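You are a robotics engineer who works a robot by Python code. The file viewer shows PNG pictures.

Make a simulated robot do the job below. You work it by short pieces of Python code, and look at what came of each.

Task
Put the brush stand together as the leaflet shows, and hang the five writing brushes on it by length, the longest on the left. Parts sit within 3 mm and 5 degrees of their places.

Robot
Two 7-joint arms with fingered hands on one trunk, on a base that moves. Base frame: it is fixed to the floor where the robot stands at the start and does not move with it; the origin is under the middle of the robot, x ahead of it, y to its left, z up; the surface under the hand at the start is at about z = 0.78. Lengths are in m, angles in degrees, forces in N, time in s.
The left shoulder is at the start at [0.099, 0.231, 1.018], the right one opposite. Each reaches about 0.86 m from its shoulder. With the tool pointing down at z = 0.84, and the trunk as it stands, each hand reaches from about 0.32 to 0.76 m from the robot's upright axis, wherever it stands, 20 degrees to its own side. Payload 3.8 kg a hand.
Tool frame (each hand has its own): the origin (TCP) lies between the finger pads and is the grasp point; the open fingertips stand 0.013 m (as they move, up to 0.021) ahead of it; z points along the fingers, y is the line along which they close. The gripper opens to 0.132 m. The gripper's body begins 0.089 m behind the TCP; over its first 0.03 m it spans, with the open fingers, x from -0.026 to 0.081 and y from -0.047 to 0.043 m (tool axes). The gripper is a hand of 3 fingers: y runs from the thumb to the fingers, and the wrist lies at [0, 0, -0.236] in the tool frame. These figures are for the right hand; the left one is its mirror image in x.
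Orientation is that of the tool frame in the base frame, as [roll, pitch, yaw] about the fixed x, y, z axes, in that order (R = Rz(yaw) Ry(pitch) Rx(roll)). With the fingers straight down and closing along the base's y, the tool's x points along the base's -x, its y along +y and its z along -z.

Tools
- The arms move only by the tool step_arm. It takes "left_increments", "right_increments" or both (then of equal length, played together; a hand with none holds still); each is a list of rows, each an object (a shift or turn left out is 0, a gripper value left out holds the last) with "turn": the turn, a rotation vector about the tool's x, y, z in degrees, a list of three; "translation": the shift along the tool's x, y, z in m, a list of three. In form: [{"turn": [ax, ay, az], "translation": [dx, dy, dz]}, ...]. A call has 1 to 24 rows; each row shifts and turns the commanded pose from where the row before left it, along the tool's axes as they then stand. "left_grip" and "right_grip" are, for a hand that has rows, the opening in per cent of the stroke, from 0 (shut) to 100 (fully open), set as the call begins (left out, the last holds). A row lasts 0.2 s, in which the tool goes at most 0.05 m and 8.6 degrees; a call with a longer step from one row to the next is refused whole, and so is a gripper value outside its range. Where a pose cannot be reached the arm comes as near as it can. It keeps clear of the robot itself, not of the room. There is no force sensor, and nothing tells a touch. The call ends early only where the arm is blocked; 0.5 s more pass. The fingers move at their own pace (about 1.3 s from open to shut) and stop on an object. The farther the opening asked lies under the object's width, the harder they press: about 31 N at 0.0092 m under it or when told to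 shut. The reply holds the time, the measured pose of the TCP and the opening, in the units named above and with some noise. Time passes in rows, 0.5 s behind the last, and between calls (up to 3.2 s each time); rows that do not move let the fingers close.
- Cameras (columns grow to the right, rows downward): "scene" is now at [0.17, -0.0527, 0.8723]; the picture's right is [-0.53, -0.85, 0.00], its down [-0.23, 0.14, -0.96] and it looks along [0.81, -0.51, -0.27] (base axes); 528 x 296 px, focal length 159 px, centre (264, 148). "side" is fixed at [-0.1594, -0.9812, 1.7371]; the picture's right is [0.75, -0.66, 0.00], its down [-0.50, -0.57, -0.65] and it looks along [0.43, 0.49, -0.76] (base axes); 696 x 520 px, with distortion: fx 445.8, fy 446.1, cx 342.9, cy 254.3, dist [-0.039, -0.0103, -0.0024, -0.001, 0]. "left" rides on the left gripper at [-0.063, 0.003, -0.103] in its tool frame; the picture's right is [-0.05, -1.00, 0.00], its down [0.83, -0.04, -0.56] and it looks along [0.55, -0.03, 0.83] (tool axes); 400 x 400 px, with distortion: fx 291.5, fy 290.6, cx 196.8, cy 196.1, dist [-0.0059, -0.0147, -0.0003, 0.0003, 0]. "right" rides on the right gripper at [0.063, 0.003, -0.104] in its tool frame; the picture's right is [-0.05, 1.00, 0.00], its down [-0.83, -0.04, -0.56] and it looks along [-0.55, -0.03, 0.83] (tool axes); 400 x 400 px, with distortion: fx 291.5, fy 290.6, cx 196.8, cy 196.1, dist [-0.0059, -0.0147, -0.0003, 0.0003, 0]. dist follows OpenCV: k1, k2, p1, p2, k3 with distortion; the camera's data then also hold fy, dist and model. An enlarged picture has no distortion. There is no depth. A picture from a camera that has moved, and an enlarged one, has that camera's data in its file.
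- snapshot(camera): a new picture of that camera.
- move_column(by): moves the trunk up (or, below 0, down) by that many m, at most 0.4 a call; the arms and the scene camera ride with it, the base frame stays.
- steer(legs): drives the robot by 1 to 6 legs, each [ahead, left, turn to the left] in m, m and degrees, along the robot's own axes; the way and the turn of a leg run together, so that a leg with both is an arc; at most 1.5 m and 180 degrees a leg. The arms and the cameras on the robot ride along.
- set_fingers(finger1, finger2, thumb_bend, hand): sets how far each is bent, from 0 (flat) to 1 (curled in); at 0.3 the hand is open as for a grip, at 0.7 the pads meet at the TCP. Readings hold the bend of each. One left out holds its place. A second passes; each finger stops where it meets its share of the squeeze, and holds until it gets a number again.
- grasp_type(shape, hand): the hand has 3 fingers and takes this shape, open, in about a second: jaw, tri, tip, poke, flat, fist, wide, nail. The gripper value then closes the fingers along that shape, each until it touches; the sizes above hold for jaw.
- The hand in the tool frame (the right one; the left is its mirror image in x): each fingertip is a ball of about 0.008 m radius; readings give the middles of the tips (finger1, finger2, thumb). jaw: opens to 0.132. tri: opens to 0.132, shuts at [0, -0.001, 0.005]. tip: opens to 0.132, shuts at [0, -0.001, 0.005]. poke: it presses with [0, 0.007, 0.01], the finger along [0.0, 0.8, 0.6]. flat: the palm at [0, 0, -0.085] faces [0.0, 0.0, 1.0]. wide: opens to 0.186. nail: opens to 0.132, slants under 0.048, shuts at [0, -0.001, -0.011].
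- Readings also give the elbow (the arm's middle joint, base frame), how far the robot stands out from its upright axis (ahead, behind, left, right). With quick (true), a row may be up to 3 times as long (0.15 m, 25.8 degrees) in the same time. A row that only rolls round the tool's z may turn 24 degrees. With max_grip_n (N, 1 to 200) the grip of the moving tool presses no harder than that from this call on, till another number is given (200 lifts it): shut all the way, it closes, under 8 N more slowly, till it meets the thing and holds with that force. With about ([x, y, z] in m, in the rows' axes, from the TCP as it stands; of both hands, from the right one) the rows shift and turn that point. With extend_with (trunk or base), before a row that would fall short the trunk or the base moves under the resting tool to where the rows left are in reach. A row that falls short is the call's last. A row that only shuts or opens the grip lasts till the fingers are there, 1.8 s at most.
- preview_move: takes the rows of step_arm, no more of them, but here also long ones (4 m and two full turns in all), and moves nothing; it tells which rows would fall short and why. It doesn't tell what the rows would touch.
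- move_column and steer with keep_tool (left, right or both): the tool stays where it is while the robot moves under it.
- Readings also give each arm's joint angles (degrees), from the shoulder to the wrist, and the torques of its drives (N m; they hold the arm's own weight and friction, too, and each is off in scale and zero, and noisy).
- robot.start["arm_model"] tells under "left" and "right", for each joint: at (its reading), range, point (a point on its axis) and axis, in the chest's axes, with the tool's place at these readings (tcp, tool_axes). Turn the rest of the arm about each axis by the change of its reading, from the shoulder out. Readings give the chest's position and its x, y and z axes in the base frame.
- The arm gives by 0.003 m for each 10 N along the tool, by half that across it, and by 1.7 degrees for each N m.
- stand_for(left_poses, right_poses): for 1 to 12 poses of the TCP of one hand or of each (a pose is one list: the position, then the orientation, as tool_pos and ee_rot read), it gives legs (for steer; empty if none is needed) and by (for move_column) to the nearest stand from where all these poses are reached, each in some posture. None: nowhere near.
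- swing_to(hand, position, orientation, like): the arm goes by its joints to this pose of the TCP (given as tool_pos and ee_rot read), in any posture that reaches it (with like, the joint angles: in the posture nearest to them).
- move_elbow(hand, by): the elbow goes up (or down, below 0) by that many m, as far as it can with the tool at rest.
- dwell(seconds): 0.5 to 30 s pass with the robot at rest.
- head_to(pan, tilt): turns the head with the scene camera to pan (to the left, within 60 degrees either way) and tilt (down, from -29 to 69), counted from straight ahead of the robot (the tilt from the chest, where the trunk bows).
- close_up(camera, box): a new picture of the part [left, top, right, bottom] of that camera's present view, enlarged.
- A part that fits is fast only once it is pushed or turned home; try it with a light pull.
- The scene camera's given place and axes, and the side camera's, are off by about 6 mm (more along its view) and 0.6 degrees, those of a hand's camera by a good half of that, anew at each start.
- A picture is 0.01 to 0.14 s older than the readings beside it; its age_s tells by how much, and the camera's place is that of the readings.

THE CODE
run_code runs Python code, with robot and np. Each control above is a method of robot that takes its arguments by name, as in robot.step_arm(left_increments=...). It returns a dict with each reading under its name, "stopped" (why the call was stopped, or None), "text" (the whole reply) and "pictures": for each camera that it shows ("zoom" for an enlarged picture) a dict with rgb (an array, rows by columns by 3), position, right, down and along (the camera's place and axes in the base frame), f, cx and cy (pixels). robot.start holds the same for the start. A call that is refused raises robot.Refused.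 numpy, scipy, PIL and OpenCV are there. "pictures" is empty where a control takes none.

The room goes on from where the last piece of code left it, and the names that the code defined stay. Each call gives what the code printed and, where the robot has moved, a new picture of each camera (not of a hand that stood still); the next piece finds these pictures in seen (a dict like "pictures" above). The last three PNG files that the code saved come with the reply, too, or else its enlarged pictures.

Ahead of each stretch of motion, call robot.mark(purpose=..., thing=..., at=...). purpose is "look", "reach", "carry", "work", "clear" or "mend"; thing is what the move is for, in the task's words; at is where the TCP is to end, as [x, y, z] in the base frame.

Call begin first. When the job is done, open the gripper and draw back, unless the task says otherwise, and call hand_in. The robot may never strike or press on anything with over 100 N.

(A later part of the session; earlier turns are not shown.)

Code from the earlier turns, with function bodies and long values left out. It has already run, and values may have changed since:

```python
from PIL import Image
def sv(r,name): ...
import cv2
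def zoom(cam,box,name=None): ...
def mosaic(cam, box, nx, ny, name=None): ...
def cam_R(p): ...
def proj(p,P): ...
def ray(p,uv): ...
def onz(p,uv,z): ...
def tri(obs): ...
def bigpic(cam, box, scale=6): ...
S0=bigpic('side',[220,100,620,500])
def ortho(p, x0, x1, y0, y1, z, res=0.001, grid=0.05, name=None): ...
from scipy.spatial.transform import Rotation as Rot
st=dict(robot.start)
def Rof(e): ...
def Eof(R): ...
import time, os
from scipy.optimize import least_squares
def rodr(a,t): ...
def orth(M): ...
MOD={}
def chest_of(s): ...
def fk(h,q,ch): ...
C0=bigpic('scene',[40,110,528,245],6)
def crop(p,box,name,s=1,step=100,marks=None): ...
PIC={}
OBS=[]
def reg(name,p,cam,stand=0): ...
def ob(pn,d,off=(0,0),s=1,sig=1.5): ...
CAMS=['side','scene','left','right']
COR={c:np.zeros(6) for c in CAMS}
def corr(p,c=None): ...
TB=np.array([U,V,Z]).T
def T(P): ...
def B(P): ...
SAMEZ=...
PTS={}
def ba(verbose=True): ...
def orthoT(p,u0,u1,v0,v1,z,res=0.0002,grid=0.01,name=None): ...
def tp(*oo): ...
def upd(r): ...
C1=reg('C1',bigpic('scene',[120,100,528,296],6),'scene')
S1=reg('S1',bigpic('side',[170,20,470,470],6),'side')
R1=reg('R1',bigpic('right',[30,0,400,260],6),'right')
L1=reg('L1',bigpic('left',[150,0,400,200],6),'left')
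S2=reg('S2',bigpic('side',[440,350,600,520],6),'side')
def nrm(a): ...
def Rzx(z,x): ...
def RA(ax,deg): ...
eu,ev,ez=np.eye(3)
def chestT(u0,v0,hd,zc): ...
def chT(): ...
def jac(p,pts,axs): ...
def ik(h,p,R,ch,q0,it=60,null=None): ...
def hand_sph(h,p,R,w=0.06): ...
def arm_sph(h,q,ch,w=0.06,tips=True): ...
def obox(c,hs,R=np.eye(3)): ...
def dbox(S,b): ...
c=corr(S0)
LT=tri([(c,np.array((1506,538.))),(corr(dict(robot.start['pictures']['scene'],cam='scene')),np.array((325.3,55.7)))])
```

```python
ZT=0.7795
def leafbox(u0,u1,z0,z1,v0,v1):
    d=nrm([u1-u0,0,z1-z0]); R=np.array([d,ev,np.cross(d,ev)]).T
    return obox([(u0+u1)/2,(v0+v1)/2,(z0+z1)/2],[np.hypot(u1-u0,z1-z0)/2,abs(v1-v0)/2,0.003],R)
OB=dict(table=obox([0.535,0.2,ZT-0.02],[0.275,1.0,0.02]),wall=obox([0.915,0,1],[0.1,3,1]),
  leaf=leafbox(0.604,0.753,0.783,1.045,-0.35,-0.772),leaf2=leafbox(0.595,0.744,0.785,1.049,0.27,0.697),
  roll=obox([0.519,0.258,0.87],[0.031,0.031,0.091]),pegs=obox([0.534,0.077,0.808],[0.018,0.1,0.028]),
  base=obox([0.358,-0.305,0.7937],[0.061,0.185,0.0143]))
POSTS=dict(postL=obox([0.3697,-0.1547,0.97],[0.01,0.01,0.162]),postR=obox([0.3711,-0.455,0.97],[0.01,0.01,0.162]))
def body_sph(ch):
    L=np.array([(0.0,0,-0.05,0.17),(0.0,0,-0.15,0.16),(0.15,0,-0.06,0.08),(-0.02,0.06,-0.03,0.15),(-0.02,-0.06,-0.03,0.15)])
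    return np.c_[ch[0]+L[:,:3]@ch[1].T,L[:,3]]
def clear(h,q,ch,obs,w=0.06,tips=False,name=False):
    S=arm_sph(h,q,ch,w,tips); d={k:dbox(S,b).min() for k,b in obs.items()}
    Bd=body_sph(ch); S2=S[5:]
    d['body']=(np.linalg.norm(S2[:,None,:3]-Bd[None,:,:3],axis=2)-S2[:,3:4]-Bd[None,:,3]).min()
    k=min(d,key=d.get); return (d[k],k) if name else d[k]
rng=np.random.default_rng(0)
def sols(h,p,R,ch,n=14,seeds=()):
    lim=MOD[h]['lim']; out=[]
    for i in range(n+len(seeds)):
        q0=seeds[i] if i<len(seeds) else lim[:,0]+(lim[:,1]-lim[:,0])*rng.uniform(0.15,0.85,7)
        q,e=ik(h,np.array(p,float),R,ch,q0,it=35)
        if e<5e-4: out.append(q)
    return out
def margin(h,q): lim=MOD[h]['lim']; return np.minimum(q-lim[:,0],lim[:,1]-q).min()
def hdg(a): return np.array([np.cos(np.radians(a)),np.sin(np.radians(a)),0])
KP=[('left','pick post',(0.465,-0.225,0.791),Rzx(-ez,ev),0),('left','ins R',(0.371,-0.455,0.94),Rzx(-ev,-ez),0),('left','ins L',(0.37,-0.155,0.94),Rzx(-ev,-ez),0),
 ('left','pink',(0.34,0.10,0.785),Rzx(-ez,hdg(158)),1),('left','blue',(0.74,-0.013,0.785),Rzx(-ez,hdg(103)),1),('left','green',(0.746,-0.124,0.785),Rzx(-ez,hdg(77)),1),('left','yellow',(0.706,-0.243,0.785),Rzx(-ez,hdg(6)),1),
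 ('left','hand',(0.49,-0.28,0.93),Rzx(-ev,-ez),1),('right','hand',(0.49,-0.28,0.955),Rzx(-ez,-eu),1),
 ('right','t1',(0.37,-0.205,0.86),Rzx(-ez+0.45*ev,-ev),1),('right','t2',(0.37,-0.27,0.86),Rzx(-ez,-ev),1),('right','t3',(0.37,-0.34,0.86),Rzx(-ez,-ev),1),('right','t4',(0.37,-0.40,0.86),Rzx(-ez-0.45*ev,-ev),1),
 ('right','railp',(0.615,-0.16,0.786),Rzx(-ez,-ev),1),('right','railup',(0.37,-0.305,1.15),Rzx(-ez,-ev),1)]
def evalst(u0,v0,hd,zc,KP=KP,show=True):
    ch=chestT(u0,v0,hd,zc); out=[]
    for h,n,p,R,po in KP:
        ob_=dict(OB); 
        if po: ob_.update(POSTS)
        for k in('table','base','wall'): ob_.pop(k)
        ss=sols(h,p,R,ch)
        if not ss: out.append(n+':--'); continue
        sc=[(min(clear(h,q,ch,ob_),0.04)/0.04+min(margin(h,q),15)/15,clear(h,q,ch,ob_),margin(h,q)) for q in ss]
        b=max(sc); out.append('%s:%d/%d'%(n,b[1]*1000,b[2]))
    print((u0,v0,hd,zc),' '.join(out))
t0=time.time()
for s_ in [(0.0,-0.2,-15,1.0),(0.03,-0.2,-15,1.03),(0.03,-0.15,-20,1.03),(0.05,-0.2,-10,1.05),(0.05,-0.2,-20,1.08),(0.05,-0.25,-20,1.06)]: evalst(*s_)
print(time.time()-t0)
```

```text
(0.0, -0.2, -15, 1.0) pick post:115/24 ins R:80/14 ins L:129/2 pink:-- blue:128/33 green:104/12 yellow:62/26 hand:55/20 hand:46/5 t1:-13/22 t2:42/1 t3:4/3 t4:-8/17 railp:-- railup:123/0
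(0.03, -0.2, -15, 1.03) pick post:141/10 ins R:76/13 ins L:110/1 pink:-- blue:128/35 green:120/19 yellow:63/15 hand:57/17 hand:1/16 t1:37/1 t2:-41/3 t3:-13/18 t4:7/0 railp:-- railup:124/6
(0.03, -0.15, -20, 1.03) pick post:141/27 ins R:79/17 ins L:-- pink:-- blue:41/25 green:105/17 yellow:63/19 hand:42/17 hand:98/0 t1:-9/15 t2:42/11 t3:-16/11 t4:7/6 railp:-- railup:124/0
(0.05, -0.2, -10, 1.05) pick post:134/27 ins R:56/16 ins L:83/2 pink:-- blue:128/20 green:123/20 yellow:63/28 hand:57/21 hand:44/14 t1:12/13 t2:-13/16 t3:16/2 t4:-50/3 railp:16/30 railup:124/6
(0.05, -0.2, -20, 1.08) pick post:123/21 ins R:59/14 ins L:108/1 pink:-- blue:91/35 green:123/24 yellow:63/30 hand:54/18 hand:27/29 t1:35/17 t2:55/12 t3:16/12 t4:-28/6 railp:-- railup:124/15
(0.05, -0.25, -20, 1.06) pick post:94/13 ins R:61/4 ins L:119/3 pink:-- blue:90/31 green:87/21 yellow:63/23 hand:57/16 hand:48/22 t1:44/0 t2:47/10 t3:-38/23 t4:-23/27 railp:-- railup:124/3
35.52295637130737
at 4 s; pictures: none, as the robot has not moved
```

```python
def sweep(h,p,R,ch,q0,step=8,n=45):
    p=np.array(p,float); out=[q0]; lim=MOD[h]['lim']
    for sg in (1,-1):
        q=q0.copy(); prev=None
        for i in range(n):
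            pp,RR,pts,axs=fk(h,q,ch); nv=np.linalg.svd(jac(pp,pts,axs))[2][-1]
            if prev is None: nv=nv*sg*np.sign(nv[np.abs(nv).argmax()])
            elif nv@prev<0: nv=-nv
            prev=nv; qn=q+step*nv
            if (qn<lim[:,0]).any() or (qn>lim[:,1]).any(): break
            q,e=ik(h,p,R,ch,qn,it=4)
            if e>1e-3: break
            if sg==1: out.append(q)
            else: out.insert(0,q)
    return out
SEED={'left':[[132,32,-65,62,-66,110,-22],[60,40,-40,80,-60,60,0],[30,30,0,90,0,30,0],[40,60,-60,90,60,-60,60],[40,60,-60,90,-60,60,-100],[40,60,-60,90,-60,60,100]],
      'right':[[-34,115,64,86,-68,105,102],[60,40,40,80,60,60,0],[30,30,0,90,0,30,0],[40,60,60,90,-60,-60,-60],[40,60,60,90,-60,60,100],[40,60,60,90,-60,60,-100]]}
def branches(h,p,R,ch,extra=6):
    out=[]
    for q in sols(h,p,R,ch,n=extra,seeds=SEED[h]):
        if any(np.abs(np.array(b)-q).max(1).min()<12 for b in out): continue
        out.append(sweep(h,p,R,ch,q))
    return out
def showbr(h,p,R,ch,obs,k=4):
    for b in branches(h,p,R,ch):
        print(' branch',len(b))
        for q in b[::max(1,len(b)//k)]:
            c=clear(h,q,ch,obs,name=True); print('   ',np.round(q).astype(int),'elb',np.round(fk(h,q,ch)[2][3],2),'%d %s'%(c[0]*1000,c[1]))
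OBA={k:v for k,v in {**OB,**POSTS}.items() if k not in('table','base','wall')}
ch=chestT(0.0,-0.2,-12,1.12)
for h,n,p,R,po in KP[9:13:3]+KP[2:3]:
    print(h,n); showbr(h,p,R,ch,OBA if po else OB)
```

```text
right t1
 branch 43
    [ 155   13 -147  112   56   22  -34] elb [ 0.25 -0.37  1.34] 44 postL
    [ 146   25 -135  113   -2   13   16] elb [ 0.28 -0.44  1.32] 44 postL
    [ 134   35 -120  113  -59   23   66] elb [ 0.29 -0.51  1.28] 24 postR
    [ 97  41 -78 113 -92  61  80] elb [ 0.3  -0.59  1.1 ] -14 postR
    [  63   17  -36  112 -118  105   69] elb [ 0.24 -0.51  0.91] 25 postR
 branch 6
    [ 150   21 -140  112 -152  -15  170] elb [ 0.27 -0.41  1.33] 44 postL
    [ 151   20 -141  112 -146  -16  164] elb [ 0.27 -0.41  1.34] 44 postL
    [ 152   18 -142  112 -140  -17  159] elb [ 0.26 -0.4   1.34] 44 postL
    [ 153   17 -144  112 -134  -18  155] elb [ 0.26 -0.39  1.34] 44 postL
    [ 154   15 -145  112 -129  -20  150] elb [ 0.26 -0.38  1.34] 44 postL
    [ 155   13 -147  112 -123  -22  146] elb [ 0.25 -0.37  1.34] 44 postL
right t4
 branch 18
    [ 154   16 -145  112  -51   42   64] elb [ 0.26 -0.38  1.34] 7 postR
    [ 144   27 -132  113  -68   56   76] elb [ 0.28 -0.46  1.32] 7 postR
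    [ 131   37 -116  113  -80   73   81] elb [ 0.3  -0.52  1.26] 7 postR
    [115  42 -98 114 -90  91  83] elb [ 0.3  -0.57  1.19] -15 postR
    [ 98  41 -79 114 -99 108  81] elb [ 0.3  -0.59  1.11] -14 postR
 branch 18
    [ 154   16 -145  112  128  -42 -115] elb [ 0.26 -0.38  1.34] 7 postR
    [ 144   28 -132  113  112  -57 -104] elb [ 0.28 -0.46  1.31] 7 postR
    [ 130   37 -115  113   99  -74  -99] elb [ 0.3  -0.53  1.26] 7 postR
    [114  42 -97 114  90 -91 -97] elb [ 0.3  -0.57  1.19] -15 postR
    [  98   41  -78  113   80 -109  -99] elb [ 0.3  -0.59  1.11] -14 postR
left ins L
 branch 19
    [ 111   82 -144  127 -123  -56  -89] elb [0.34 0.23 1.19] 108 base
    [  94   89 -123  128 -131  -47  -81] elb [0.31 0.27 1.17] 108 base
    [  75   91 -100  128 -139  -42  -73] elb [0.29 0.29 1.14] 108 base
    [  56   91  -77  128 -146  -38  -65] elb [0.27 0.3  1.12] 108 base
    [  39   88  -56  127 -157  -34  -54] elb [0.25 0.31 1.09] 108 base
 branch 16
    [  26  -11   39  127  -89  113 -143] elb [ 0.13 -0.04  0.8 ] 38 table
    [  16    5   24  126  -82   93 -144] elb [0.11 0.06 0.79] 43 table
    [  10   23   12  126  -72   73 -149] elb [0.11 0.16 0.82] 57 table
    [   8   42    2  126  -60   55 -158] elb [0.13 0.24 0.87] 82 table
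 branch 27
    [ 110   82 -143  127   57   55   92] elb [0.34 0.24 1.19] 108 base
    [  84   90 -110  128   45   44  104] elb [0.3  0.28 1.15] 108 base
    [ 55  91 -76 128  33  38 116] elb [0.27 0.3  1.11] 108 base
    [ 30  86 -45 127  15  33 134] elb [0.24 0.32 1.07] 108 base
    [ 16  74 -24 126 -13  33 160] elb [0.2  0.32 1.01] 108 base
 branch 22
    [  26  -11   39  127   91 -113   37] elb [ 0.13 -0.04  0.8 ] 38 table
    [ 14  10  21 126 101 -88  35] elb [0.11 0.09 0.79] 45 table
    [  9  33   7 126 113 -64  27] elb [0.12 0.2  0.84] 68 table
    [  9  54  -6 126 133 -45  12] elb [0.15 0.28 0.92] 106 table
    [ 13  69 -18 126 157 -35 -10] elb [0.18 0.31 0.98] 108 base
at 4 s; pictures: none, as the robot has not moved
```

```python
KP=[('left','pick1',(0.465,-0.225,0.791),Rzx(-ez,ev),0),('left','insR',(0.371,-0.455,0.94),Rzx(-ev,-ez),0),('left','insL',(0.37,-0.155,0.94),Rzx(-ev,-ez),0),
 ('left','pink',(0.34,0.10,0.785),Rzx(-ez,hdg(158)),1),('left','pink2',(0.34,0.10,0.785),Rzx(-ez,hdg(-22)),1),('left','blue',(0.74,-0.013,0.785),Rzx(-ez,hdg(103)),1),('left','green',(0.746,-0.124,0.785),Rzx(-ez,hdg(77)),1),('left','yellow',(0.706,-0.243,0.785),Rzx(-ez,hdg(6)),1),
 ('left','hand',(0.49,-0.28,0.93),Rzx(-ev,-ez),1),('right','hand',(0.48,-0.28,0.955),Rzx(-ez+0.3*eu,-eu),1),
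 ('right','t1',(0.37,-0.205,0.86),Rzx(-ez+0.45*ev,-ev),1),('right','t3',(0.37,-0.34,0.86),Rzx(-ez,-ev),1),('right','t4',(0.37,-0.40,0.86),Rzx(-ez-0.45*ev,ev),1),
 ('left','railp',(0.615,-0.16,0.786),Rzx(-ez,ev),1),('left','railup',(0.37,-0.305,1.15),Rzx(-ez,ev),1),('left','raildn',(0.37,-0.305,0.885),Rzx(-ez,ev),1)]
def evalst(u0,v0,hd,zc,KP=KP):
    ch=chestT(u0,v0,hd,zc); print((u0,v0,hd,zc))
    for h,n,p,R,po in KP:
        ob_={k:v for k,v in (OBA if po else OB).items() if k not in('base','wall','table')}
        s=''
        for b in branches(h,p,R,ch,2):
            cs=np.array([clear(h,q,ch,ob_) for q in b]); el=np.array([fk(h,q,ch)[2][3][2] for q in b]); ok=cs>0.025
            if len(b)>3: s+=' [n%d ok%d z%.2f-%.2f best%d q%s]'%(len(b),ok.sum(),el[ok].min() if ok.any() else 0,el[ok].max() if ok.any() else 0,cs.max()*1000,','.join('%d'%x for x in b[len(b)//2]))
        print('  ',h[0],n,s)
evalst(-0.03,-0.15,-30,1.08)
```

```text
(-0.03, -0.15, -30, 1.08)
   l pick1  [n24 ok24 z0.92-1.26 best141 q103,66,-86,111,-90,74,-82] [n23 ok23 z0.93-1.26 best141 q105,66,-89,111,90,-72,97]
   l insR  [n20 ok19 z0.76-0.88 best151 q43,25,-24,120,-129,34,-102] [n27 ok26 z0.76-0.94 best151 q47,34,-32,120,42,-25,93] [n21 ok21 z0.94-1.21 best156 q97,58,-95,122,127,35,41]
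   l insL  [n12 ok12 z1.05-1.15 best126 q-30,95,13,136,-135,-34,-72] [n29 ok29 z1.15-1.23 best130 q38,113,-64,140,-120,-47,-87] [n20 ok20 z0.98-1.16 best130 q-25,89,12,136,34,30,117] [n23 ok23 z0.75-0.98 best130 q0,29,26,138,111,-58,35] [n19 ok19 z0.75-0.93 best130 q2,22,30,138,-71,65,-141]
   l pink 
   l pink2 
   l blue  [n29 ok29 z0.96-1.14 best128 q84,68,-61,46,-91,84,-139] [n56 ok51 z0.95-1.14 best128 q72,46,9,46,25,-106,26]
   l green  [n23 ok23 z1.01-1.10 best97 q95,51,-68,30,-90,84,-163] [n53 ok38 z1.00-1.10 best97 q86,37,3,30,21,-98,6] [n17 ok2 z1.01-1.01 best29 q103,23,100,30,99,86,164]
   l yellow  [n27 ok19 z1.02-1.09 best41 q100,40,-71,29,-91,84,136] [n53 ok19 z1.01-1.09 best41 q91,26,1,28,17,-98,-54]
   l hand  [n22 ok22 z1.00-1.18 best57 q80,88,-87,116,-118,-33,-75] [n24 ok21 z0.77-0.92 best57 q30,25,13,114,-85,59,-139] [n28 ok28 z0.96-1.18 best57 q64,87,-66,116,52,27,111] [n27 ok24 z0.76-0.95 best57 q29,29,10,114,96,-55,39]
   r hand  [n25 ok25 z1.03-1.32 best84 q135,24,-90,79,101,-70,-36] [n28 ok28 z1.02-1.32 best84 q137,24,-93,79,-75,67,142]
   r t1  [n35 ok35 z0.90-1.30 best44 q131,28,-101,95,-53,45,47]
   r t3  [n25 ok0 z0.00-0.00 best17 q135,33,-106,97,-65,63,51]
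   r t4  [n19 ok19 z1.06-1.30 best49 q139,25,-111,95,-75,76,-121]
   l railp  [n25 ok25 z0.92-1.21 best109 q95,70,-79,84,-86,76,-114] [n26 ok26 z0.92-1.21 best109 q96,70,-80,84,94,-76,65]
   l railup  [n11 ok11 z1.25-1.37 best124 q152,54,-88,89,-49,100,-81] [n11 ok11 z1.25-1.37 best124 q152,54,-87,89,130,-100,98]
   l raildn  [n23 ok8 z1.29-1.35 best52 q133,53,-102,113,-71,67,-69] [n24 ok8 z1.29-1.35 best52 q134,52,-104,113,109,-66,110]
at 4 s; pictures: none, as the robot has not moved
```

```python
pl=dict(robot.start['pictures']['left'],cam='left')
print(T(onz(pl,np.array((279.,283)),0)),T(onz(pl,np.array((330.,220)),0)))
KP2=[KP[i] for i in (0,1,2,4)]+[('left','hand',(0.49,-0.28,0.93),Rzx(-ev,ez),1),KP[9],KP[10],('right','t3',(0.37,-0.34,0.86),Rzx(-ez,ev),1),KP[12]]
evalst(-0.03,-0.15,-30,1.167,KP2)
evalst(-0.05,-0.17,-28,1.167,KP2[:4])
```

```text
[-0.6791 -0.8707  0.    ] [-0.143  -0.8594  0.    ]
(-0.03, -0.15, -30, 1.167)
   l pick1  [n27 ok27 z0.93-1.28 best141 q81,54,-84,98,-99,70,-87] [n27 ok27 z0.92-1.28 best141 q79,54,-81,98,79,-72,91]
   l insR  [n25 ok23 z0.85-0.95 best166 q34,28,-37,104,-105,14,-126] [n33 ok31 z0.85-0.96 best166 q41,35,-47,104,57,-5,77]
   l insL  [n23 ok23 z1.08-1.21 best126 q37,92,-77,125,-128,-44,-87] [n15 ok15 z0.84-0.93 best130 q-2,8,25,123,-79,79,-156] [n33 ok33 z0.98-1.21 best130 q14,89,-50,124,41,38,101] [n22 ok22 z0.84-1.02 best130 q-8,27,13,123,112,-58,16]
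   l pink2  [n6 ok6 z1.31-1.32 best141 q-46,143,-6,135,-151,15,-154] [n39 ok39 z0.92-1.25 best141 q0,108,-36,138,-117,45,154] [n15 ok15 z1.25-1.32 best141 q-44,130,-1,135,53,-25,-5] [n39 ok39 z0.92-1.25 best141 q0,108,-35,138,62,-45,-25] [n7 ok7 z1.25-1.29 best141 q-50,116,11,135,-118,37,159]
   l hand  [n52 ok49 z0.85-1.20 best57 q27,56,-31,98,-19,28,-16] [n20 ok20 z1.04-1.21 best57 q66,72,-92,99,-123,-40,104]
   r hand  [n33 ok31 z1.02-1.35 best84 q103,16,-74,74,78,-78,-39] [n33 ok33 z1.03-1.35 best84 q113,17,-88,74,-88,67,141]
   r t1  [n37 ok37 z0.94-1.31 best44 q104,20,-95,85,-66,49,44] [n28 ok28 z0.94-1.28 best44 q90,20,-77,85,95,-64,-130]
   r t3  [n26 ok26 z0.99-1.32 best57 q107,26,-97,87,98,-66,50] [n28 ok28 z0.99-1.33 best59 q111,25,-103,87,-76,62,-130]
   r t4  [n21 ok21 z1.06-1.31 best49 q115,18,-109,85,-87,75,-122]
(-0.05, -0.17, -28, 1.167)
   l pick1  [n28 ok28 z0.92-1.28 best141 q77,54,-77,94,-100,73,-94] [n27 ok27 z0.93-1.28 best141 q79,54,-81,94,81,-71,86]
   l insR  [n29 ok29 z0.97-1.22 best208 q62,48,-75,103,-88,-17,-118] [n27 ok25 z0.85-0.96 best175 q37,32,-39,102,91,-13,39] [n37 ok37 z0.96-1.22 best208 q50,43,-58,103,73,4,70]
   l insL  [n22 ok22 z1.09-1.22 best130 q41,92,-79,120,-133,-47,-79] [n14 ok14 z0.84-0.92 best130 q0,14,25,118,-75,78,-157] [n31 ok31 z1.00-1.22 best130 q23,90,-58,119,39,42,106] [n21 ok21 z0.84-1.02 best130 q-4,27,15,118,113,-64,17]
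   l pink2  [n38 ok38 z0.92-1.25 best141 q-1,107,-31,133,-110,45,144] [n15 ok15 z1.26-1.32 best141 q-43,131,-1,130,65,-22,-19] [n38 ok38 z0.93-1.25 best141 q1,107,-35,133,69,-44,-35]
at 4 s; pictures: none, as the robot has not moved
```

```python
from scipy.spatial.transform import Slerp
MOUNT={}
for h,s in (('left',-1),('right',1)):
    Rm=np.array([[-0.052,s*0.9986,0],[-0.83*s,-0.043,-0.555],[-0.555*s,-0.0289,0.8315]]).T
    MOUNT[h]=(np.array([0.063*s,0.003,-0.1035]),orth(Rm))
LOG=[]
def rdpose(h): return T(np.array(st[h+'_tool_pos'])),TB.T@Rof(st[h+'_ee_rot'])
def campose(h,p=None):
    p=p or robot.snapshot(camera=h)['pictures'][h]
    R=orth(cam_R(p))@MOUNT[h][1].T; return T(np.array(p['position'])-R@MOUNT[h][0]),TB.T@R
def dpose(a,b): return np.round((a[0]-b[0])*1000,1),np.round(Rot.from_matrix(a[1]@b[1].T).as_rotvec(degrees=True),2)
for h in('left','right'):
    f=fk(h,st[h+'_joint angles'],chT())[:2]
    print(h,'cam-read',dpose(campose(h),rdpose(h)),'fk-read',dpose(f,rdpose(h)))
def path(keys,vmax=0.045,wmax=8.0,blend=0.35):
    # keys: list of (p,R); gives a smooth dense path and its cost length in rows
    P=np.array([k[0] for k in keys],float); Rs=Rot.from_matrix([k[1] for k in keys])
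    seg=[max(np.linalg.norm(P[i+1]-P[i])/vmax,np.degrees((Rs[i+1]*Rs[i].inv()).magnitude())/wmax,1e-6) for i in range(len(P)-1)]
    s=np.r_[0,np.cumsum(seg)]; sl=Slerp(s,Rs)
    def at(t):
        t=float(np.clip(t,0,s[-1]))
        lin=lambda x:(np.array([np.interp(x,s,P[:,k]) for k in range(3)]),sl(float(np.clip(x,0,s[-1]))))
        for i in range(1,len(P)-1):
            b=blend*min(seg[i-1],seg[i])
            if abs(t-s[i])<b:
                u=(t-s[i]+b)/(2*b); a=lin(s[i]-b+u*b); c=lin(s[i]+u*b)
                return a[0]*(1-u)+c[0]*u,Slerp([0,1],Rot.concatenate([a[1],c[1]]))(u).as_matrix()
        a=lin(t); return a[0],a[1].as_matrix()
    return at,s[-1]
def profile(n):
    w=np.ones(n)
    if n>=4: w[0]=0.5; w[-1]=0.35; w[-2]=0.75
    elif n>=2: w[-1]=0.6
    return np.cumsum(w)/w.sum()
def rows_of(p0,R0,poses):
    rows=[]
    for p,R in poses:
        rows.append({'translation':[float(x) for x in R0.T@(p-p0)],'turn':[float(x) for x in Rot.from_matrix(R0.T@R).as_rotvec(degrees=True)]}); p0,R0=p,R
    return rows
CMD={h:campose(h) for h in('left','right')}
def plan(left=None,right=None,vmax=0.045,wmax=8.0,nmin=1,blend=0.35):
    pa={}
    for h,k in(('left',left),('right',right)):
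        if k is not None:
            if isinstance(k,tuple): k=[k]
            ks=[CMD[h]]
            for p,R in k: ks.append((np.array(p,float),ks[-1][1] if R is None else R))
            pa[h]=path(ks,vmax,wmax,blend)
    L=max(v[1] for v in pa.values()); n=max(nmin,int(np.ceil(L)))
    while np.diff(np.r_[0,profile(n)]).max()*L>1.001: n+=1
    return {h:[v[0](t*v[1]) for t in profile(n)] for h,v in pa.items()}
def prev(pl):
    n=len(next(iter(pl.values()))); k=int(np.ceil(n/24))
    kw={h+'_increments':rows_of(*CMD[h],(ps[::-1][::k])[::-1]) for h,ps in pl.items()}
    r=robot.preview_move(**kw); print(n,'rows:',r['text'].split('\n')[0] if r['text'].startswith('every') else r['text']); return r['text'].startswith('every')
def run(pl,lg=None,rg=None,force=None,hold=0):
    n=len(next(iter(pl.values()))); k=int(np.ceil((n+hold)/24)); cuts=np.linspace(0,n,k+1).round().astype(int)
    for a,b in zip(cuts[:-1],cuts[1:]):
        kw={h+'_increments':rows_of(*CMD[h],ps[a:b])+([{}]*hold if b==n else []) for h,ps in pl.items()}
        if a==0:
            if lg is not None: kw['left_grip']=float(np.clip(lg/0.132*100,0,100))
            if rg is not None: kw['right_grip']=float(np.clip(rg/0.132*100,0,100))
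            if force is not None: kw['max_grip_n']=force
        r=upd(robot.step_arm(**kw))
        for h,ps in pl.items(): CMD[h]=ps[b-1]
        if r.get('stopped'):
            print(r['text'][:600]); break
    for h in pl: rep(h)
    return r
def rep(h):
    c=campose(h); LOG.append((h,CMD[h],c,rdpose(h),st[h+'_joint angles'],chT(),st[h+'_joint torques']))
    print(h,'at',c[0],'err',*dpose(c,CMD[h]),'w',st[h+'_gripper_width'],'q',np.round(st[h+'_joint angles']).astype(int),'elb',T(st[h+'_elbow']).round(3))
def mark(purpose,thing,at): robot.mark(purpose=purpose,thing=thing,at=[round(float(x),3) for x in B(at)])
def rpose():
    x,y,hd=st['robot x, y, heading']; p=T([x,y,0]); return p[0],p[1],hd+19.2
def leg_to(u,v,hd):
    u0,v0,h0=rpose(); d=RA(ez,-h0)@np.array([u-u0,v-v0,0]); th=np.radians(hd-h0)
    M=np.eye(2) if abs(th)<1e-4 else np.array([[np.sin(th),np.cos(th)-1],[1-np.cos(th),np.sin(th)]])/th
    a=np.linalg.solve(M,d[:2]); return [float(a[0]),float(a[1]),float(hd-h0)]
pl=plan(right=(T([0.414,-0.251,1.10]),RA(ez,29)@Rzx(-ez,T([-1,0,0]))))
r=robot.preview_move(right_increments=rows_of(*CMD['right'],pl['right'])); print(r['text'])
print(B(pl['right'][-1][0]+pl['right'][-1][1]@np.array([0,-0.0753,0.0042])), leg_to(-0.04,-0.16,-29))
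```

```text
left cam-read (array([-0.6, -0.5,  0.9]), array([-0.02,  0.04, -0.05])) fk-read (array([ 0.2, -0.3,  0.1]), array([-0.04,  0.05, -0.06]))
right cam-read (array([-1.9, -1.8, -0.2]), array([-0.01, -0.04,  0.02])) fk-read (array([ 0.2, -1.5, -0.5]), array([-0.12,  0.02, -0.01]))
every row is in reach
right fingertips at the last pose, as now bent (base frame): [[0.37, -0.192, 1.095], [0.391, -0.18, 1.094], [0.452, -0.317, 1.096]]
[ 0.4505 -0.3169  1.0958] [-0.025800224246220985, -0.16935277191587447, -48.2]
at 4 s; pictures: scene, side
```

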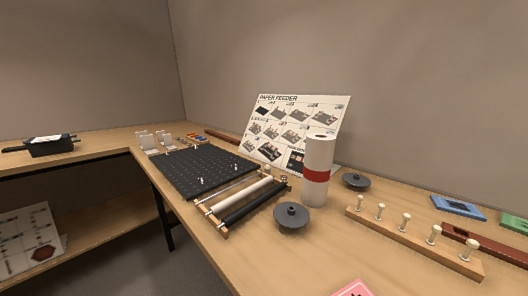

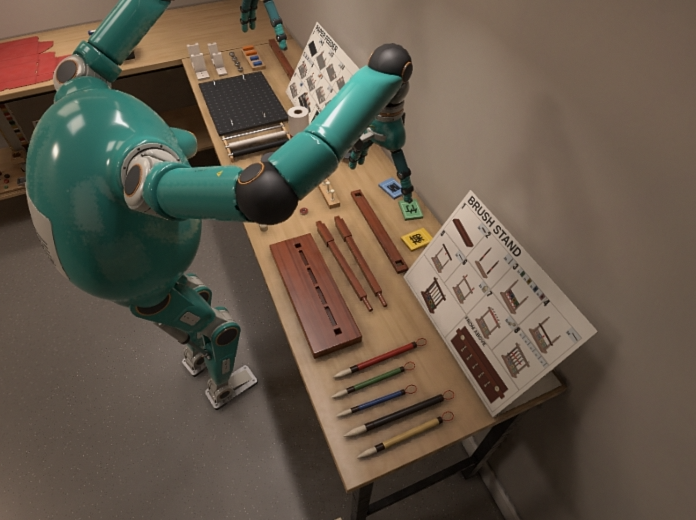

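```python
mark('reach','the posts',[0.2,-0.58,1.10])
run(pl)
r=upd(robot.steer(legs=[leg_to(-0.04,-0.16,-29)])); print(rpose(),st['stands out'])
r=upd(robot.head_to(pan=10,tilt=35))
for h in('left','right'):
    CMD[h]=campose(h); rep(h); print('  cam-read',dpose(campose(h),rdpose(h)))
print(chT())
```

```text
right at [ 0.4741 -0.1017  1.0991] err [ 0.6 -0.8 -0.9] [-0.07 -0.08 -0.1 ] w 0.132 q [-38 140  66 101 -56  84 106] elb [ 0.324 -0.355  1.348]
(np.float64(-0.03823837306045117), np.float64(-0.16082075993381503), -28.8) [0.525, 0.28, 0.305, 0.523]
left at [ 0.3399 -0.3834  1.27  ] err [0. 0. 0.] [0. 0. 0.] w 0.1317 q [133  33 -65  62 -66 115 -22] elb [ 0.345 -0.115  1.365]
  cam-read (array([-0.4, -1.1,  1.9]), array([-0.12, -0.  ,  0.03]))
right at [ 0.2029 -0.5832  1.0996] err [0. 0. 0.] [0. 0. 0.] w 0.132 q [-38 140  66 101 -56  84 106] elb [-0.088 -0.638  1.35 ]
  cam-read (array([-0.8, -1. ,  0.8]), array([ 0.11,  0.04, -0.01]))
(array([-0.0379, -0.1613,  1.1643]), array([[ 0.8537,  0.4824,  0.1963],
       [-0.4701,  0.876 , -0.1081],
       [-0.2241, -0.    ,  0.9746]]))
at 10 s; pictures: scene, right, left, side
```

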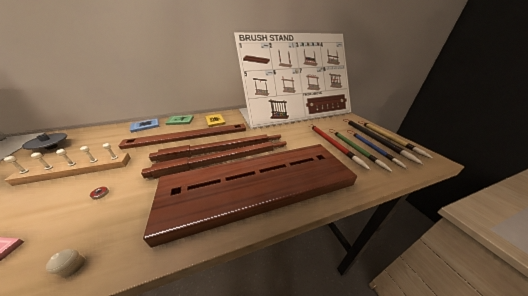

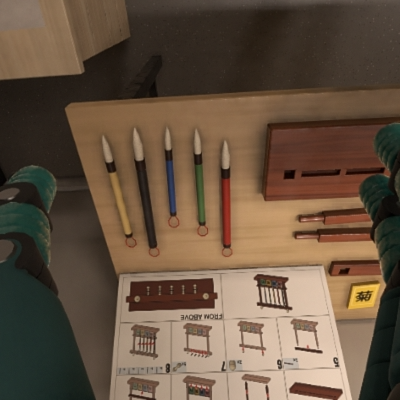

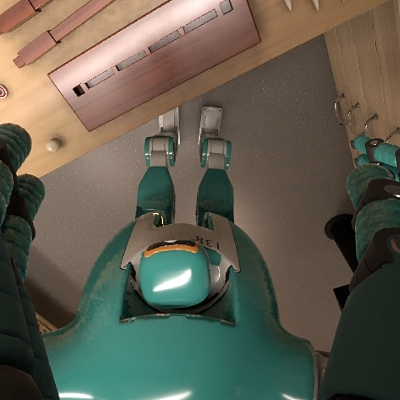

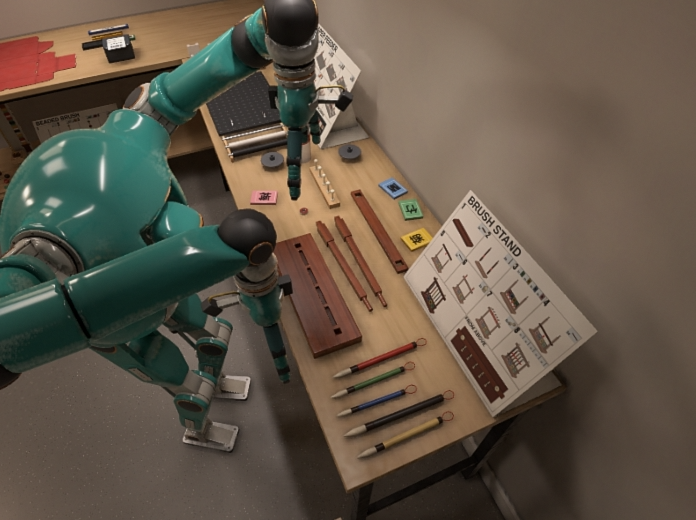

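```python
from scipy.ndimage import map_coordinates, gaussian_filter
def look(cam,pts,name,pad=0.01,scale=6):
    # sharp picture of the region round table-frame points
    b=robot.snapshot(camera=cam)['pictures'][cam]; b['cam']=cam; H,W=b['rgb'].shape[:2]
    q=corr(b); P=B(np.array(pts,float).reshape(-1,3)); uv=proj(q,P); m=pad*b['f']/np.maximum((P-q['position'])@q['along'],0.03).min()
    l,t=np.maximum(uv.min(0)-m,0); r,bb=np.minimum(uv.max(0)+m,[W,H])
    s=min(W/(r-l),H/(bb-t))
    if s>=scale*0.7:
        s=min(s,6); w,h_=W/s,H/s; l=np.clip((l+r)/2-w/2,0,W-w); t=np.clip((t+bb)/2-h_/2,0,H-h_)
        p=zoom(cam,[l,t,l+w,t+h_]); p={k:(np.array(v) if k in('position','right','down','along') else v) for k,v in p.items()}
    else: p=bigpic(cam,[int(l),int(t),int(r),int(bb)],scale)
    return reg(name,p,cam)
def pj(p,X): return proj(corr(p),B(X))
def sm(p):
    if 'sm' not in p: p['sm']=cv2.GaussianBlur(np.sqrt(p['rgb'].astype(np.float32))*16,(0,0),0.9)
    return p['sm']
def edges(q,img,segs,rng=8,sp=6,thr=1.5,trim=0.1,pol=None):
    # q: corrected camera; segs (n,2,3) table frame -> seg index, t, point, normal
    out=[]; H,W=img.shape[:2]; o=np.arange(-rng-1,rng+1.01,0.5)
    for i,(a,b) in enumerate(segs):
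        ua,ub=proj(q,B(np.array([a,b]))); L=np.linalg.norm(ub-ua)
        if not np.isfinite(L) or L<4 or min((B(np.array([a,b]))-q['position'])@q['along'])<0.02: continue
        d=(ub-ua)/L; n=np.array([-d[1],d[0]]); ts=np.linspace(trim,1-trim,int(np.clip(L/sp,3,14)))
        c=proj(q,B(a+(b-a)*ts[:,None])); ok=(c[:,0]>rng+4)&(c[:,0]<W-rng-4)&(c[:,1]>rng+4)&(c[:,1]<H-rng-4)
        if not ok.any(): continue
        ts,c=ts[ok],c[ok]; k=np.linspace(-1,1,5)*min(3,L/8)
        G=(c[:,None,None,:]+o[None,:,None,None]*n+k[None,None,:,None]*d).astype(np.float32)
        I=cv2.remap(img,G[...,0].reshape(len(ts),-1),G[...,1].reshape(len(ts),-1),cv2.INTER_LINEAR).reshape(len(ts),len(o),5,3).mean(2)
        dI=I[:,2:]-I[:,:-2]; g=np.linalg.norm(dI,axis=2); oo=o[1:-1]
        if pol is not None and pol[i]!=0: g=g*((dI.sum(2)*pol[i])>0)
        gw=g*np.exp(-0.5*(oo/rng)**2)
        for j in range(len(ts)):
            m=gw[j].argmax()
            if m==0 or m==len(oo)-1 or g[j,m]<thr: continue
            y0,y1,y2=g[j,m-1:m+2]; dd=np.clip(0.5*(y0-y2)/min(y0-2*y1+y2,-1e-6),-1,1)
            out.append((i,ts[j],*(c[j]+n*(oo[m]+0.5*dd)),*n))
    return np.array(out).reshape(-1,6)
def rect(c,a,b): c,a,b=map(np.array,(c,a,b)); P=[c+a+b,c+a-b,c-a-b,c-a+b]; return [(P[i],P[(i+1)%4]) for i in range(4)]
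def draw(p,segs,name=None,col=(0,255,0),box=None,s=1,im=None,q=None,dots=False):
    q=q or corr(p); l,t=(0,0) if box is None else (max(int(box[0]),0),max(int(box[1]),0))
    if im is None:
        im=p['rgb'] if box is None else p['rgb'][t:int(box[3]),l:int(box[2])]
        im=cv2.resize(im,None,fx=s,fy=s,interpolation=cv2.INTER_CUBIC if s>=1 else cv2.INTER_AREA).copy()
    for a,b in segs:
        if min((B(np.array([a,b]))-q['position'])@q['along'])<0.01: continue
        uv=((proj(q,B(np.array([a,b])))-(l,t)+.5)*s-.5)
        if dots:
            for tt in np.linspace(0,1,max(2,int(np.linalg.norm(uv[1]-uv[0])/7))):
                cv2.circle(im,tuple(int(x) for x in np.clip((uv[0]+(uv[1]-uv[0])*tt)*16,-1e6,1e6)),10,col,-1,cv2.LINE_AA,4)
        else:
            uv=np.clip(uv*16,-1e6,1e6).astype(int); cv2.line(im,tuple(int(x) for x in uv[0]),tuple(int(x) for x in uv[1]),col,1,cv2.LINE_AA,4)
    if name: Image.fromarray(im).save(name)
    return im
# base: u, v, z(top), yaw(rad), mortise, slot w, slot l, slot pitch, mortise pitch
BASE=np.array([0.3704,-0.3049,0.808,np.radians(0.27),0.0164,0.0105,0.0592,0.0682,0.300])
def base_segs(x):
    R=rodr(ez,x[3]); c=x[:3]; S=[]
    for s in(1,-1): S+=rect(c+R[:,1]*s*x[8]/2,R[:,0]*x[4]/2,R[:,1]*x[4]/2)
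    for k in(1.5,.5,-.5,-1.5): S+=rect(c+R[:,1]*k*x[7],R[:,0]*x[5]/2,R[:,1]*x[6]/2)
    return np.array(S)
bp=base_segs(BASE).reshape(-1,3)
C2=look('scene',bp,'C2',0.03); L2=look('left',bp,'L2',0.02); R2=look('right',bp,'R2',0.02); S3=look('side',bp,'S3',0.02)
ims=[draw(p,base_segs(BASE),dots=True) for p in (C2,L2,R2,S3)]; print([i.shape for i in ims])
def sheet(ims,name,W=1600):
    rows=[[]]; 
    for i in ims:
        if i.shape[1]>W: i=cv2.resize(i,None,fx=W/i.shape[1],fy=W/i.shape[1],interpolation=cv2.INTER_AREA)
        if sum(j.shape[1] for j in rows[-1])+i.shape[1]>W: rows.append([])
        rows[-1].append(i)
    Wm=max(sum(j.shape[1] for j in r) for r in rows); out=[]
    for r in rows:
        a=np.zeros((max(j.shape[0] for j in r),Wm,3),np.uint8); x=0
        for j in r: a[:j.shape[0],x:x+j.shape[1]]=j; x+=j.shape[1]
        out.append(a)
    Image.fromarray(np.vstack(out)).save(name)
sheet([ims[0],ims[1],ims[2],ims[3]],'a.png')
```

```text
[(462, 1140, 3), (642, 1116, 3), (276, 786, 3), (517, 696, 3)]
at 10 s; pictures: a.png
```

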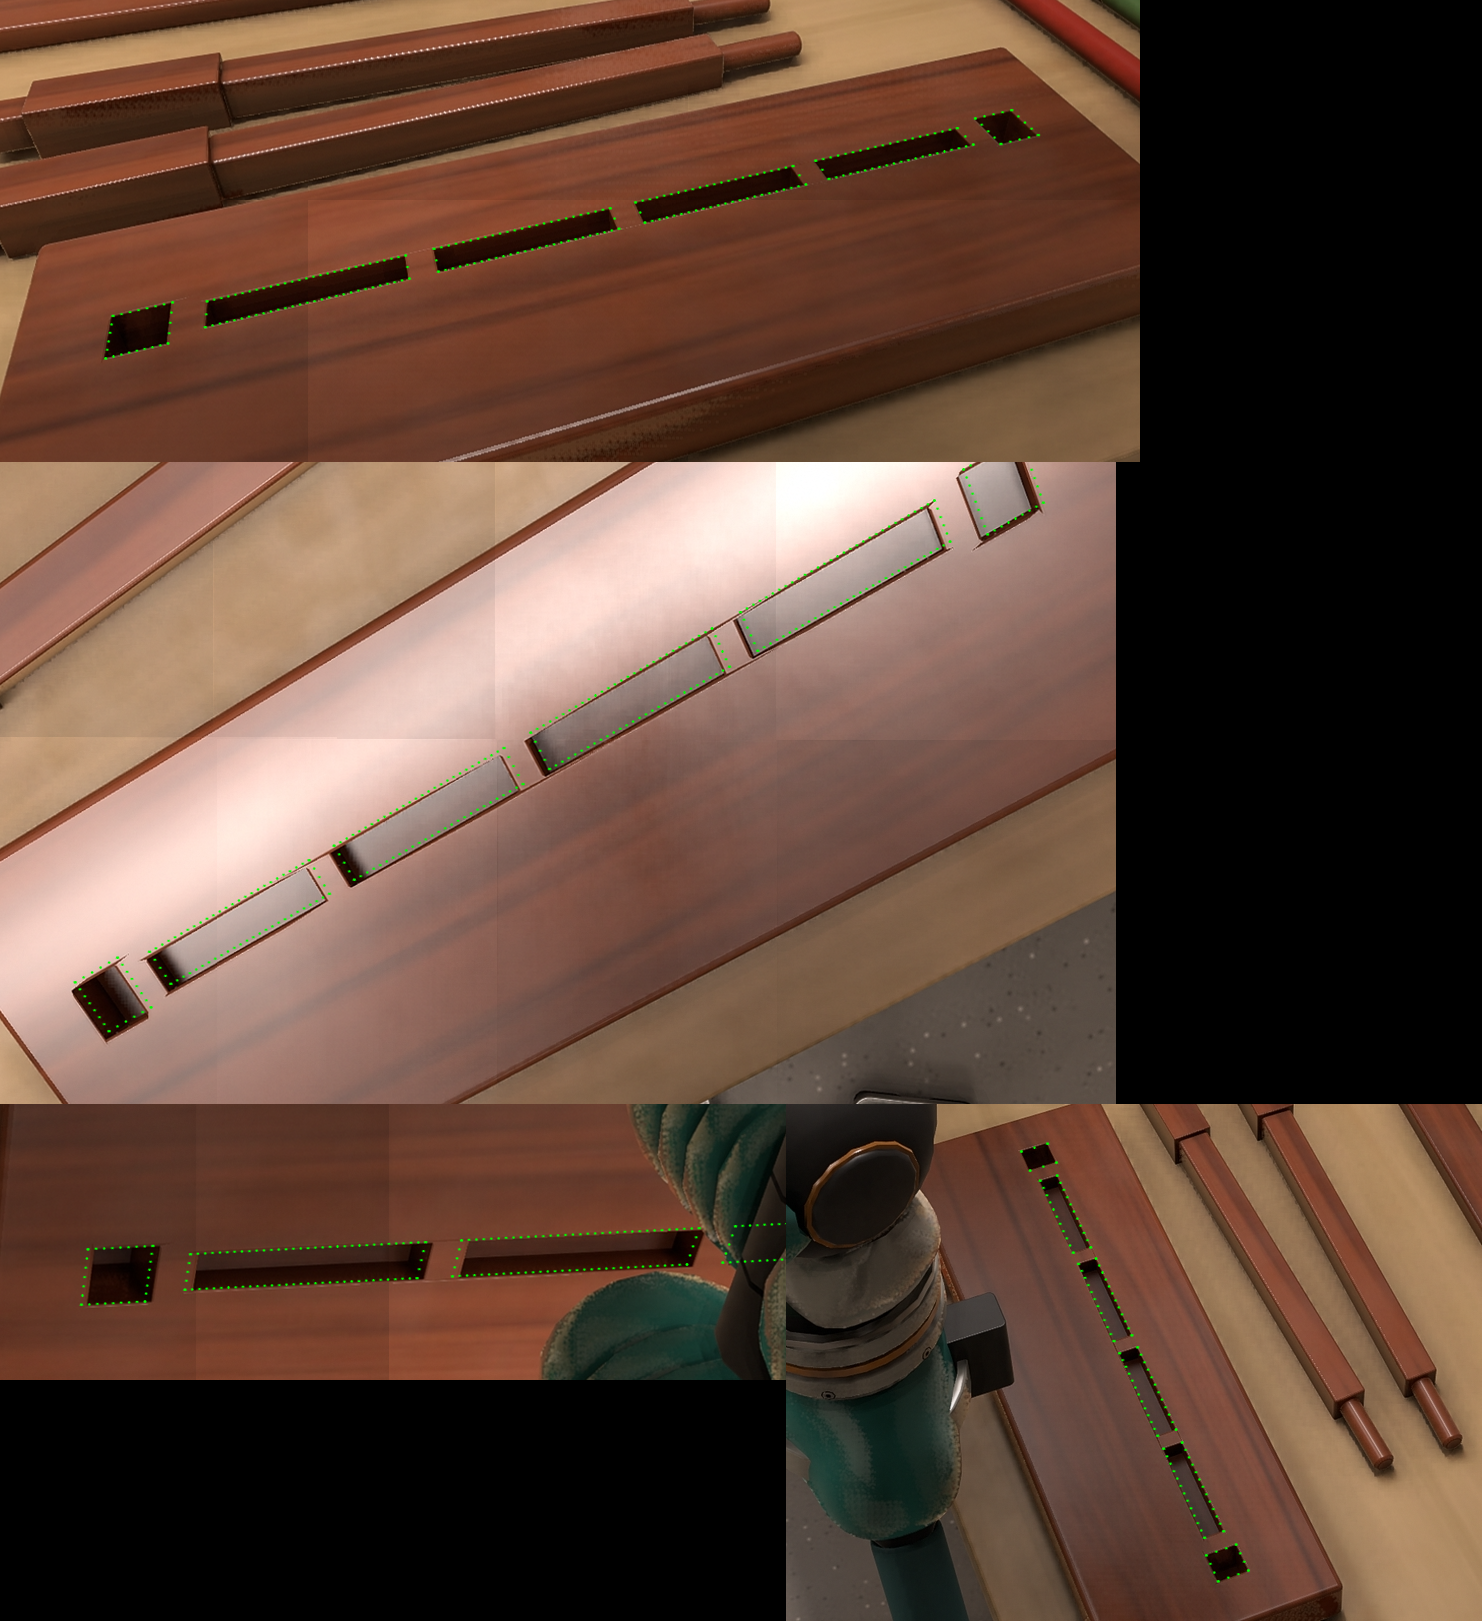

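```python
def corr(p,c=None,d=None):
    c=COR[p['cam']] if c is None else c
    if d is None: d=p.get('d')
    if d is not None: c=c+d
    if 'R_' not in p: p['R_']=orth(cam_R(p))
    R=p['R_']; R2=R@Rot.from_rotvec(c[3:]).as_matrix()
    q={k:p[k] for k in('f','cx','cy','fy','dist') if k in p}; q['position']=np.array(p['position'])+R@c[:3]; q['right'],q['down'],q['along']=R2.T; return q
def shift_search(q,img,segs,R=15):
    gx=cv2.Sobel(img,cv2.CV_32F,1,0)/8; gy=cv2.Sobel(img,cv2.CV_32F,0,1)/8; H,W=img.shape[:2]
    sc=np.zeros((2*R+1,2*R+1))
    for a,b in segs:
        ua,ub=proj(q,B(np.array([a,b]))); L=np.linalg.norm(ub-ua)
        if L<4: continue
        d=(ub-ua)/L; n=np.array([-d[1],d[0]])
        for t in np.linspace(.15,.85,int(np.clip(L/8,3,8))):
            x,y=np.round(ua+(ub-ua)*t).astype(int)
            if x<R or y<R or x>=W-R-1 or y>=H-R-1: continue
            sc+=np.minimum(np.linalg.norm(gx[y-R:y+R+1,x-R:x+R+1]*n[0]+gy[y-R:y+R+1,x-R:x+R+1]*n[1],axis=2),15)
    j,i=np.unravel_index(sc.argmax(),sc.shape); return np.array([i-R,j-R],float)
def shifted(q,s): q=dict(q); q['cx']+=s[0]; q['cy']+=s[1]; return q
def eres(q,segs,E):
    i=E[:,0].astype(int); P=segs[i,0]+(segs[i,1]-segs[i,0])*E[:,1:2]
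    return ((proj(q,B(P))-E[:,2:4])*E[:,4:6]).sum(1)
EB={}
def meas_base(n,holes=range(6),R=15,rng=4):
    p=PIC[n]; q=corr(p); S=base_segs(BASE); idx=np.array([4*h+k for h in holes for k in range(4)])
    s=shift_search(q,sm(p),S[idx],R) if R else (0,0); E=edges(shifted(q,s),sm(p),S[idx],rng=rng); E[:,0]=idx[E[:,0].astype(int)]; EB[n]=E; return s,len(E)
FIXP=[]   # (pic, known table point, uv, sigma)
def calib(pn=0.0004,an=0.0007,show=True):
    global BASE
    names=sorted({o[1] for o in OBS}); idx={n:i for i,n in enumerate(names)}
    pics=sorted({o[0] for o in OBS}|set(EB)|{o[0] for o in FIXP}); byp={n:[o for o in OBS if o[0]==n] for n in pics}
    X0=np.array([PTS[n] if n in PTS else tri([(corr(PIC[o[0]]),o[2]) for o in OBS if o[1]==n])[0] for n in names]); B0=BASE.copy(); m=33+6*len(pics)
    def parts(x):
        cs={c:x[6*i:6*i+6] for i,c in enumerate(CAMS)}; S=base_segs(x[24:33]); X=x[m:].reshape(-1,3); r={}
        for k,n in enumerate(pics):
            d=x[33+6*k:39+6*k]; p=PIC[n]; q=corr(p,cs[p['cam']],d); oo=byp[n]; rr=[]
            if oo: rr.append(((proj(q,X[[idx[o[1]] for o in oo]])-np.array([o[2] for o in oo]))/np.array([o[3] for o in oo])[:,None]).ravel())
            if n in EB: rr.append(eres(q,S,EB[n])/1.5)
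            for o in FIXP:
                if o[0]==n: rr.append((proj(q,B(o[1]))-o[2])/o[3])
            k_=0.05 if p['cam']=='side' else 1
            rr+=[d[:3]/pn/k_,d[3:]/an/k_]; r[n]=np.concatenate(rr)
        rr=[]
        for c in CAMS:
            s=(0.004,0.006) if c in('side','scene') else (0.002,0.0035); rr+=[cs[c][:3]/s[0],cs[c][3:]/s[1]]
        for g in SAMEZ:
            z=X[[idx[n] for n in g if n in idx],2]; rr.append((z-z.mean())/0.0002)
        rr.append([(X[idx['mLbl'],2]-x[26])/0.0002]); rr.append((X-X0).ravel()); rr.append(x[24:33]-B0)
        r['_']=np.concatenate(rr); return r
    x0=np.r_[np.concatenate([COR[c] for c in CAMS]),BASE,np.concatenate([PIC[n].get('d',np.zeros(6)) for n in pics]),X0.ravel()]
    s=least_squares(lambda x:np.concatenate(list(parts(x).values())),x0,x_scale=0.001,loss='soft_l1',f_scale=1.5,max_nfev=15); x=s.x
    for i,c in enumerate(CAMS): COR[c]=x[6*i:6*i+6]; print(c,np.round(COR[c][:3]*1000,1),np.round(np.degrees(COR[c][3:]),2))
    BASE=x[24:33]; print('BASE',BASE)
    for k,n in enumerate(pics): PIC[n]['d']=x[33+6*k:39+6*k]
    for n in names: PTS[n]=x[m:].reshape(-1,3)[idx[n]]
    r=parts(x)
    if show:
        for n in pics: print(n,'med %.2f'%np.median(np.abs(r[n])),np.round(PIC[n]['d'][:3]*1000,1),np.round(np.degrees(PIC[n]['d'][3:]),2),end=' | ')
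for n,hs in [('C2',range(6)),('L2',range(6)),('R2',[1,5]),('S3',range(6)),('L1',[0,2,3]),('C0',[0,2,3,4]),('S1',range(6))]: print(n,meas_base(n,hs))
calib()
for n,hs in [('C2',range(6)),('L2',range(6)),('R2',[1,5]),('S3',range(6)),('L1',[0,2,3]),('C0',[0,2,3,4]),('S1',range(6))]: meas_base(n,hs,R=0,rng=3)
print(); calib()
```

```text
C2 (array([-1.,  1.]), 194)
L2 (array([-5.,  6.]), 224)
R2 (array([7., 0.]), 78)
S3 (array([-1.,  1.]), 166)
L1 (array([-1., -1.]), 106)
C0 (array([-3., -1.]), 156)
S1 (array([-2.,  1.]), 181)
side [ 2.1 -3.3 -0.2] [ 0.14 -0.28 -0.06]
scene [-1.5 -1.1 -2.8] [ 0.46 -0.15 -0.15]
left [0.3 1.3 5.1] [ 0.1  -0.07  0.15]
right [-2.4  0.4  3.7] [ 0.09 -0.2   0.05]
BASE [ 0.3702 -0.3038  0.8069  0.0046  0.0166  0.0108  0.0592  0.0681  0.2999]
C0 med 0.26 [-0.1  0.   0.2] [-0.02  0.01 -0.  ] | C1 med 0.33 [ 0.1 -0.1  0. ] [ 0.01 -0.    0.01] | C2 med 0.45 [-0.1  0.1 -0.3] [ 0.01 -0.01 -0.01] | L0 med 0.28 [0.1 0.3 0.1] [-0.02  0.01 -0.02] | L1 med 0.19 [-0.1 -0.  -0.1] [ 0.01 -0.01  0.  ] | L2 med 0.46 [ 0.  -0.2  0.1] [0.01 0.   0.02] | R0 med 0.49 [ 0.   0.1 -0.2] [-0.01  0.01  0.01] | R1 med 0.28 [0.3 0.  0.3] [0.01 0.01 0.  ] | R2 med 0.20 [-0.4 -0.1 -0. ] [ 0.   -0.03 -0.01] | S0 med 0.37 [-0.  0. -0.] [-0. -0. -0.] | S1 med 0.31 [-0. -0.  0.] [ 0. -0.  0.] | S3 med 0.27 [ 0. -0.  0.] [ 0.  0. -0.] | 
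side [ 2.  -3.9 -0.6] [ 0.11 -0.28 -0.07]
scene [-1.4 -1.  -2.9] [ 0.47 -0.16 -0.15]
left [0.3 1.2 5.1] [ 0.07 -0.08  0.17]
right [-2.5  0.5  3.5] [ 0.1  -0.2   0.04]
BASE [ 0.3701 -0.3038  0.8069  0.005   0.0166  0.0109  0.0592  0.0681  0.2999]
C0 med 0.29 [-0.1  0.   0.2] [-0.01  0.01 -0.  ] | C1 med 0.32 [ 0.1 -0.1  0. ] [ 0.01 -0.    0.01] | C2 med 0.48 [-0.1  0.1 -0.3] [ 0.01 -0.01 -0.01] | L0 med 0.29 [0.1 0.3 0.1] [-0.02  0.01 -0.02] | L1 med 0.16 [-0.1 -0.1 -0.1] [ 0.01 -0.   -0.01] | L2 med 0.43 [ 0.  -0.2  0.2] [ 0.01 -0.01  0.05] | R0 med 0.47 [ 0.   0.1 -0.2] [-0.01  0.01  0.01] | R1 med 0.27 [0.3 0.  0.3] [0.01 0.01 0.  ] | R2 med 0.23 [-0.5 -0.1 -0. ] [ 0.   -0.02 -0.01] | S0 med 0.40 [-0.  0. -0.] [-0. -0. -0.] | S1 med 0.30 [-0. -0.  0.] [ 0. -0.  0.] | S3 med 0.25 [ 0. -0.  0.] [ 0.  0. -0.] |
at 10 s; pictures: none, as the robot has not moved
```

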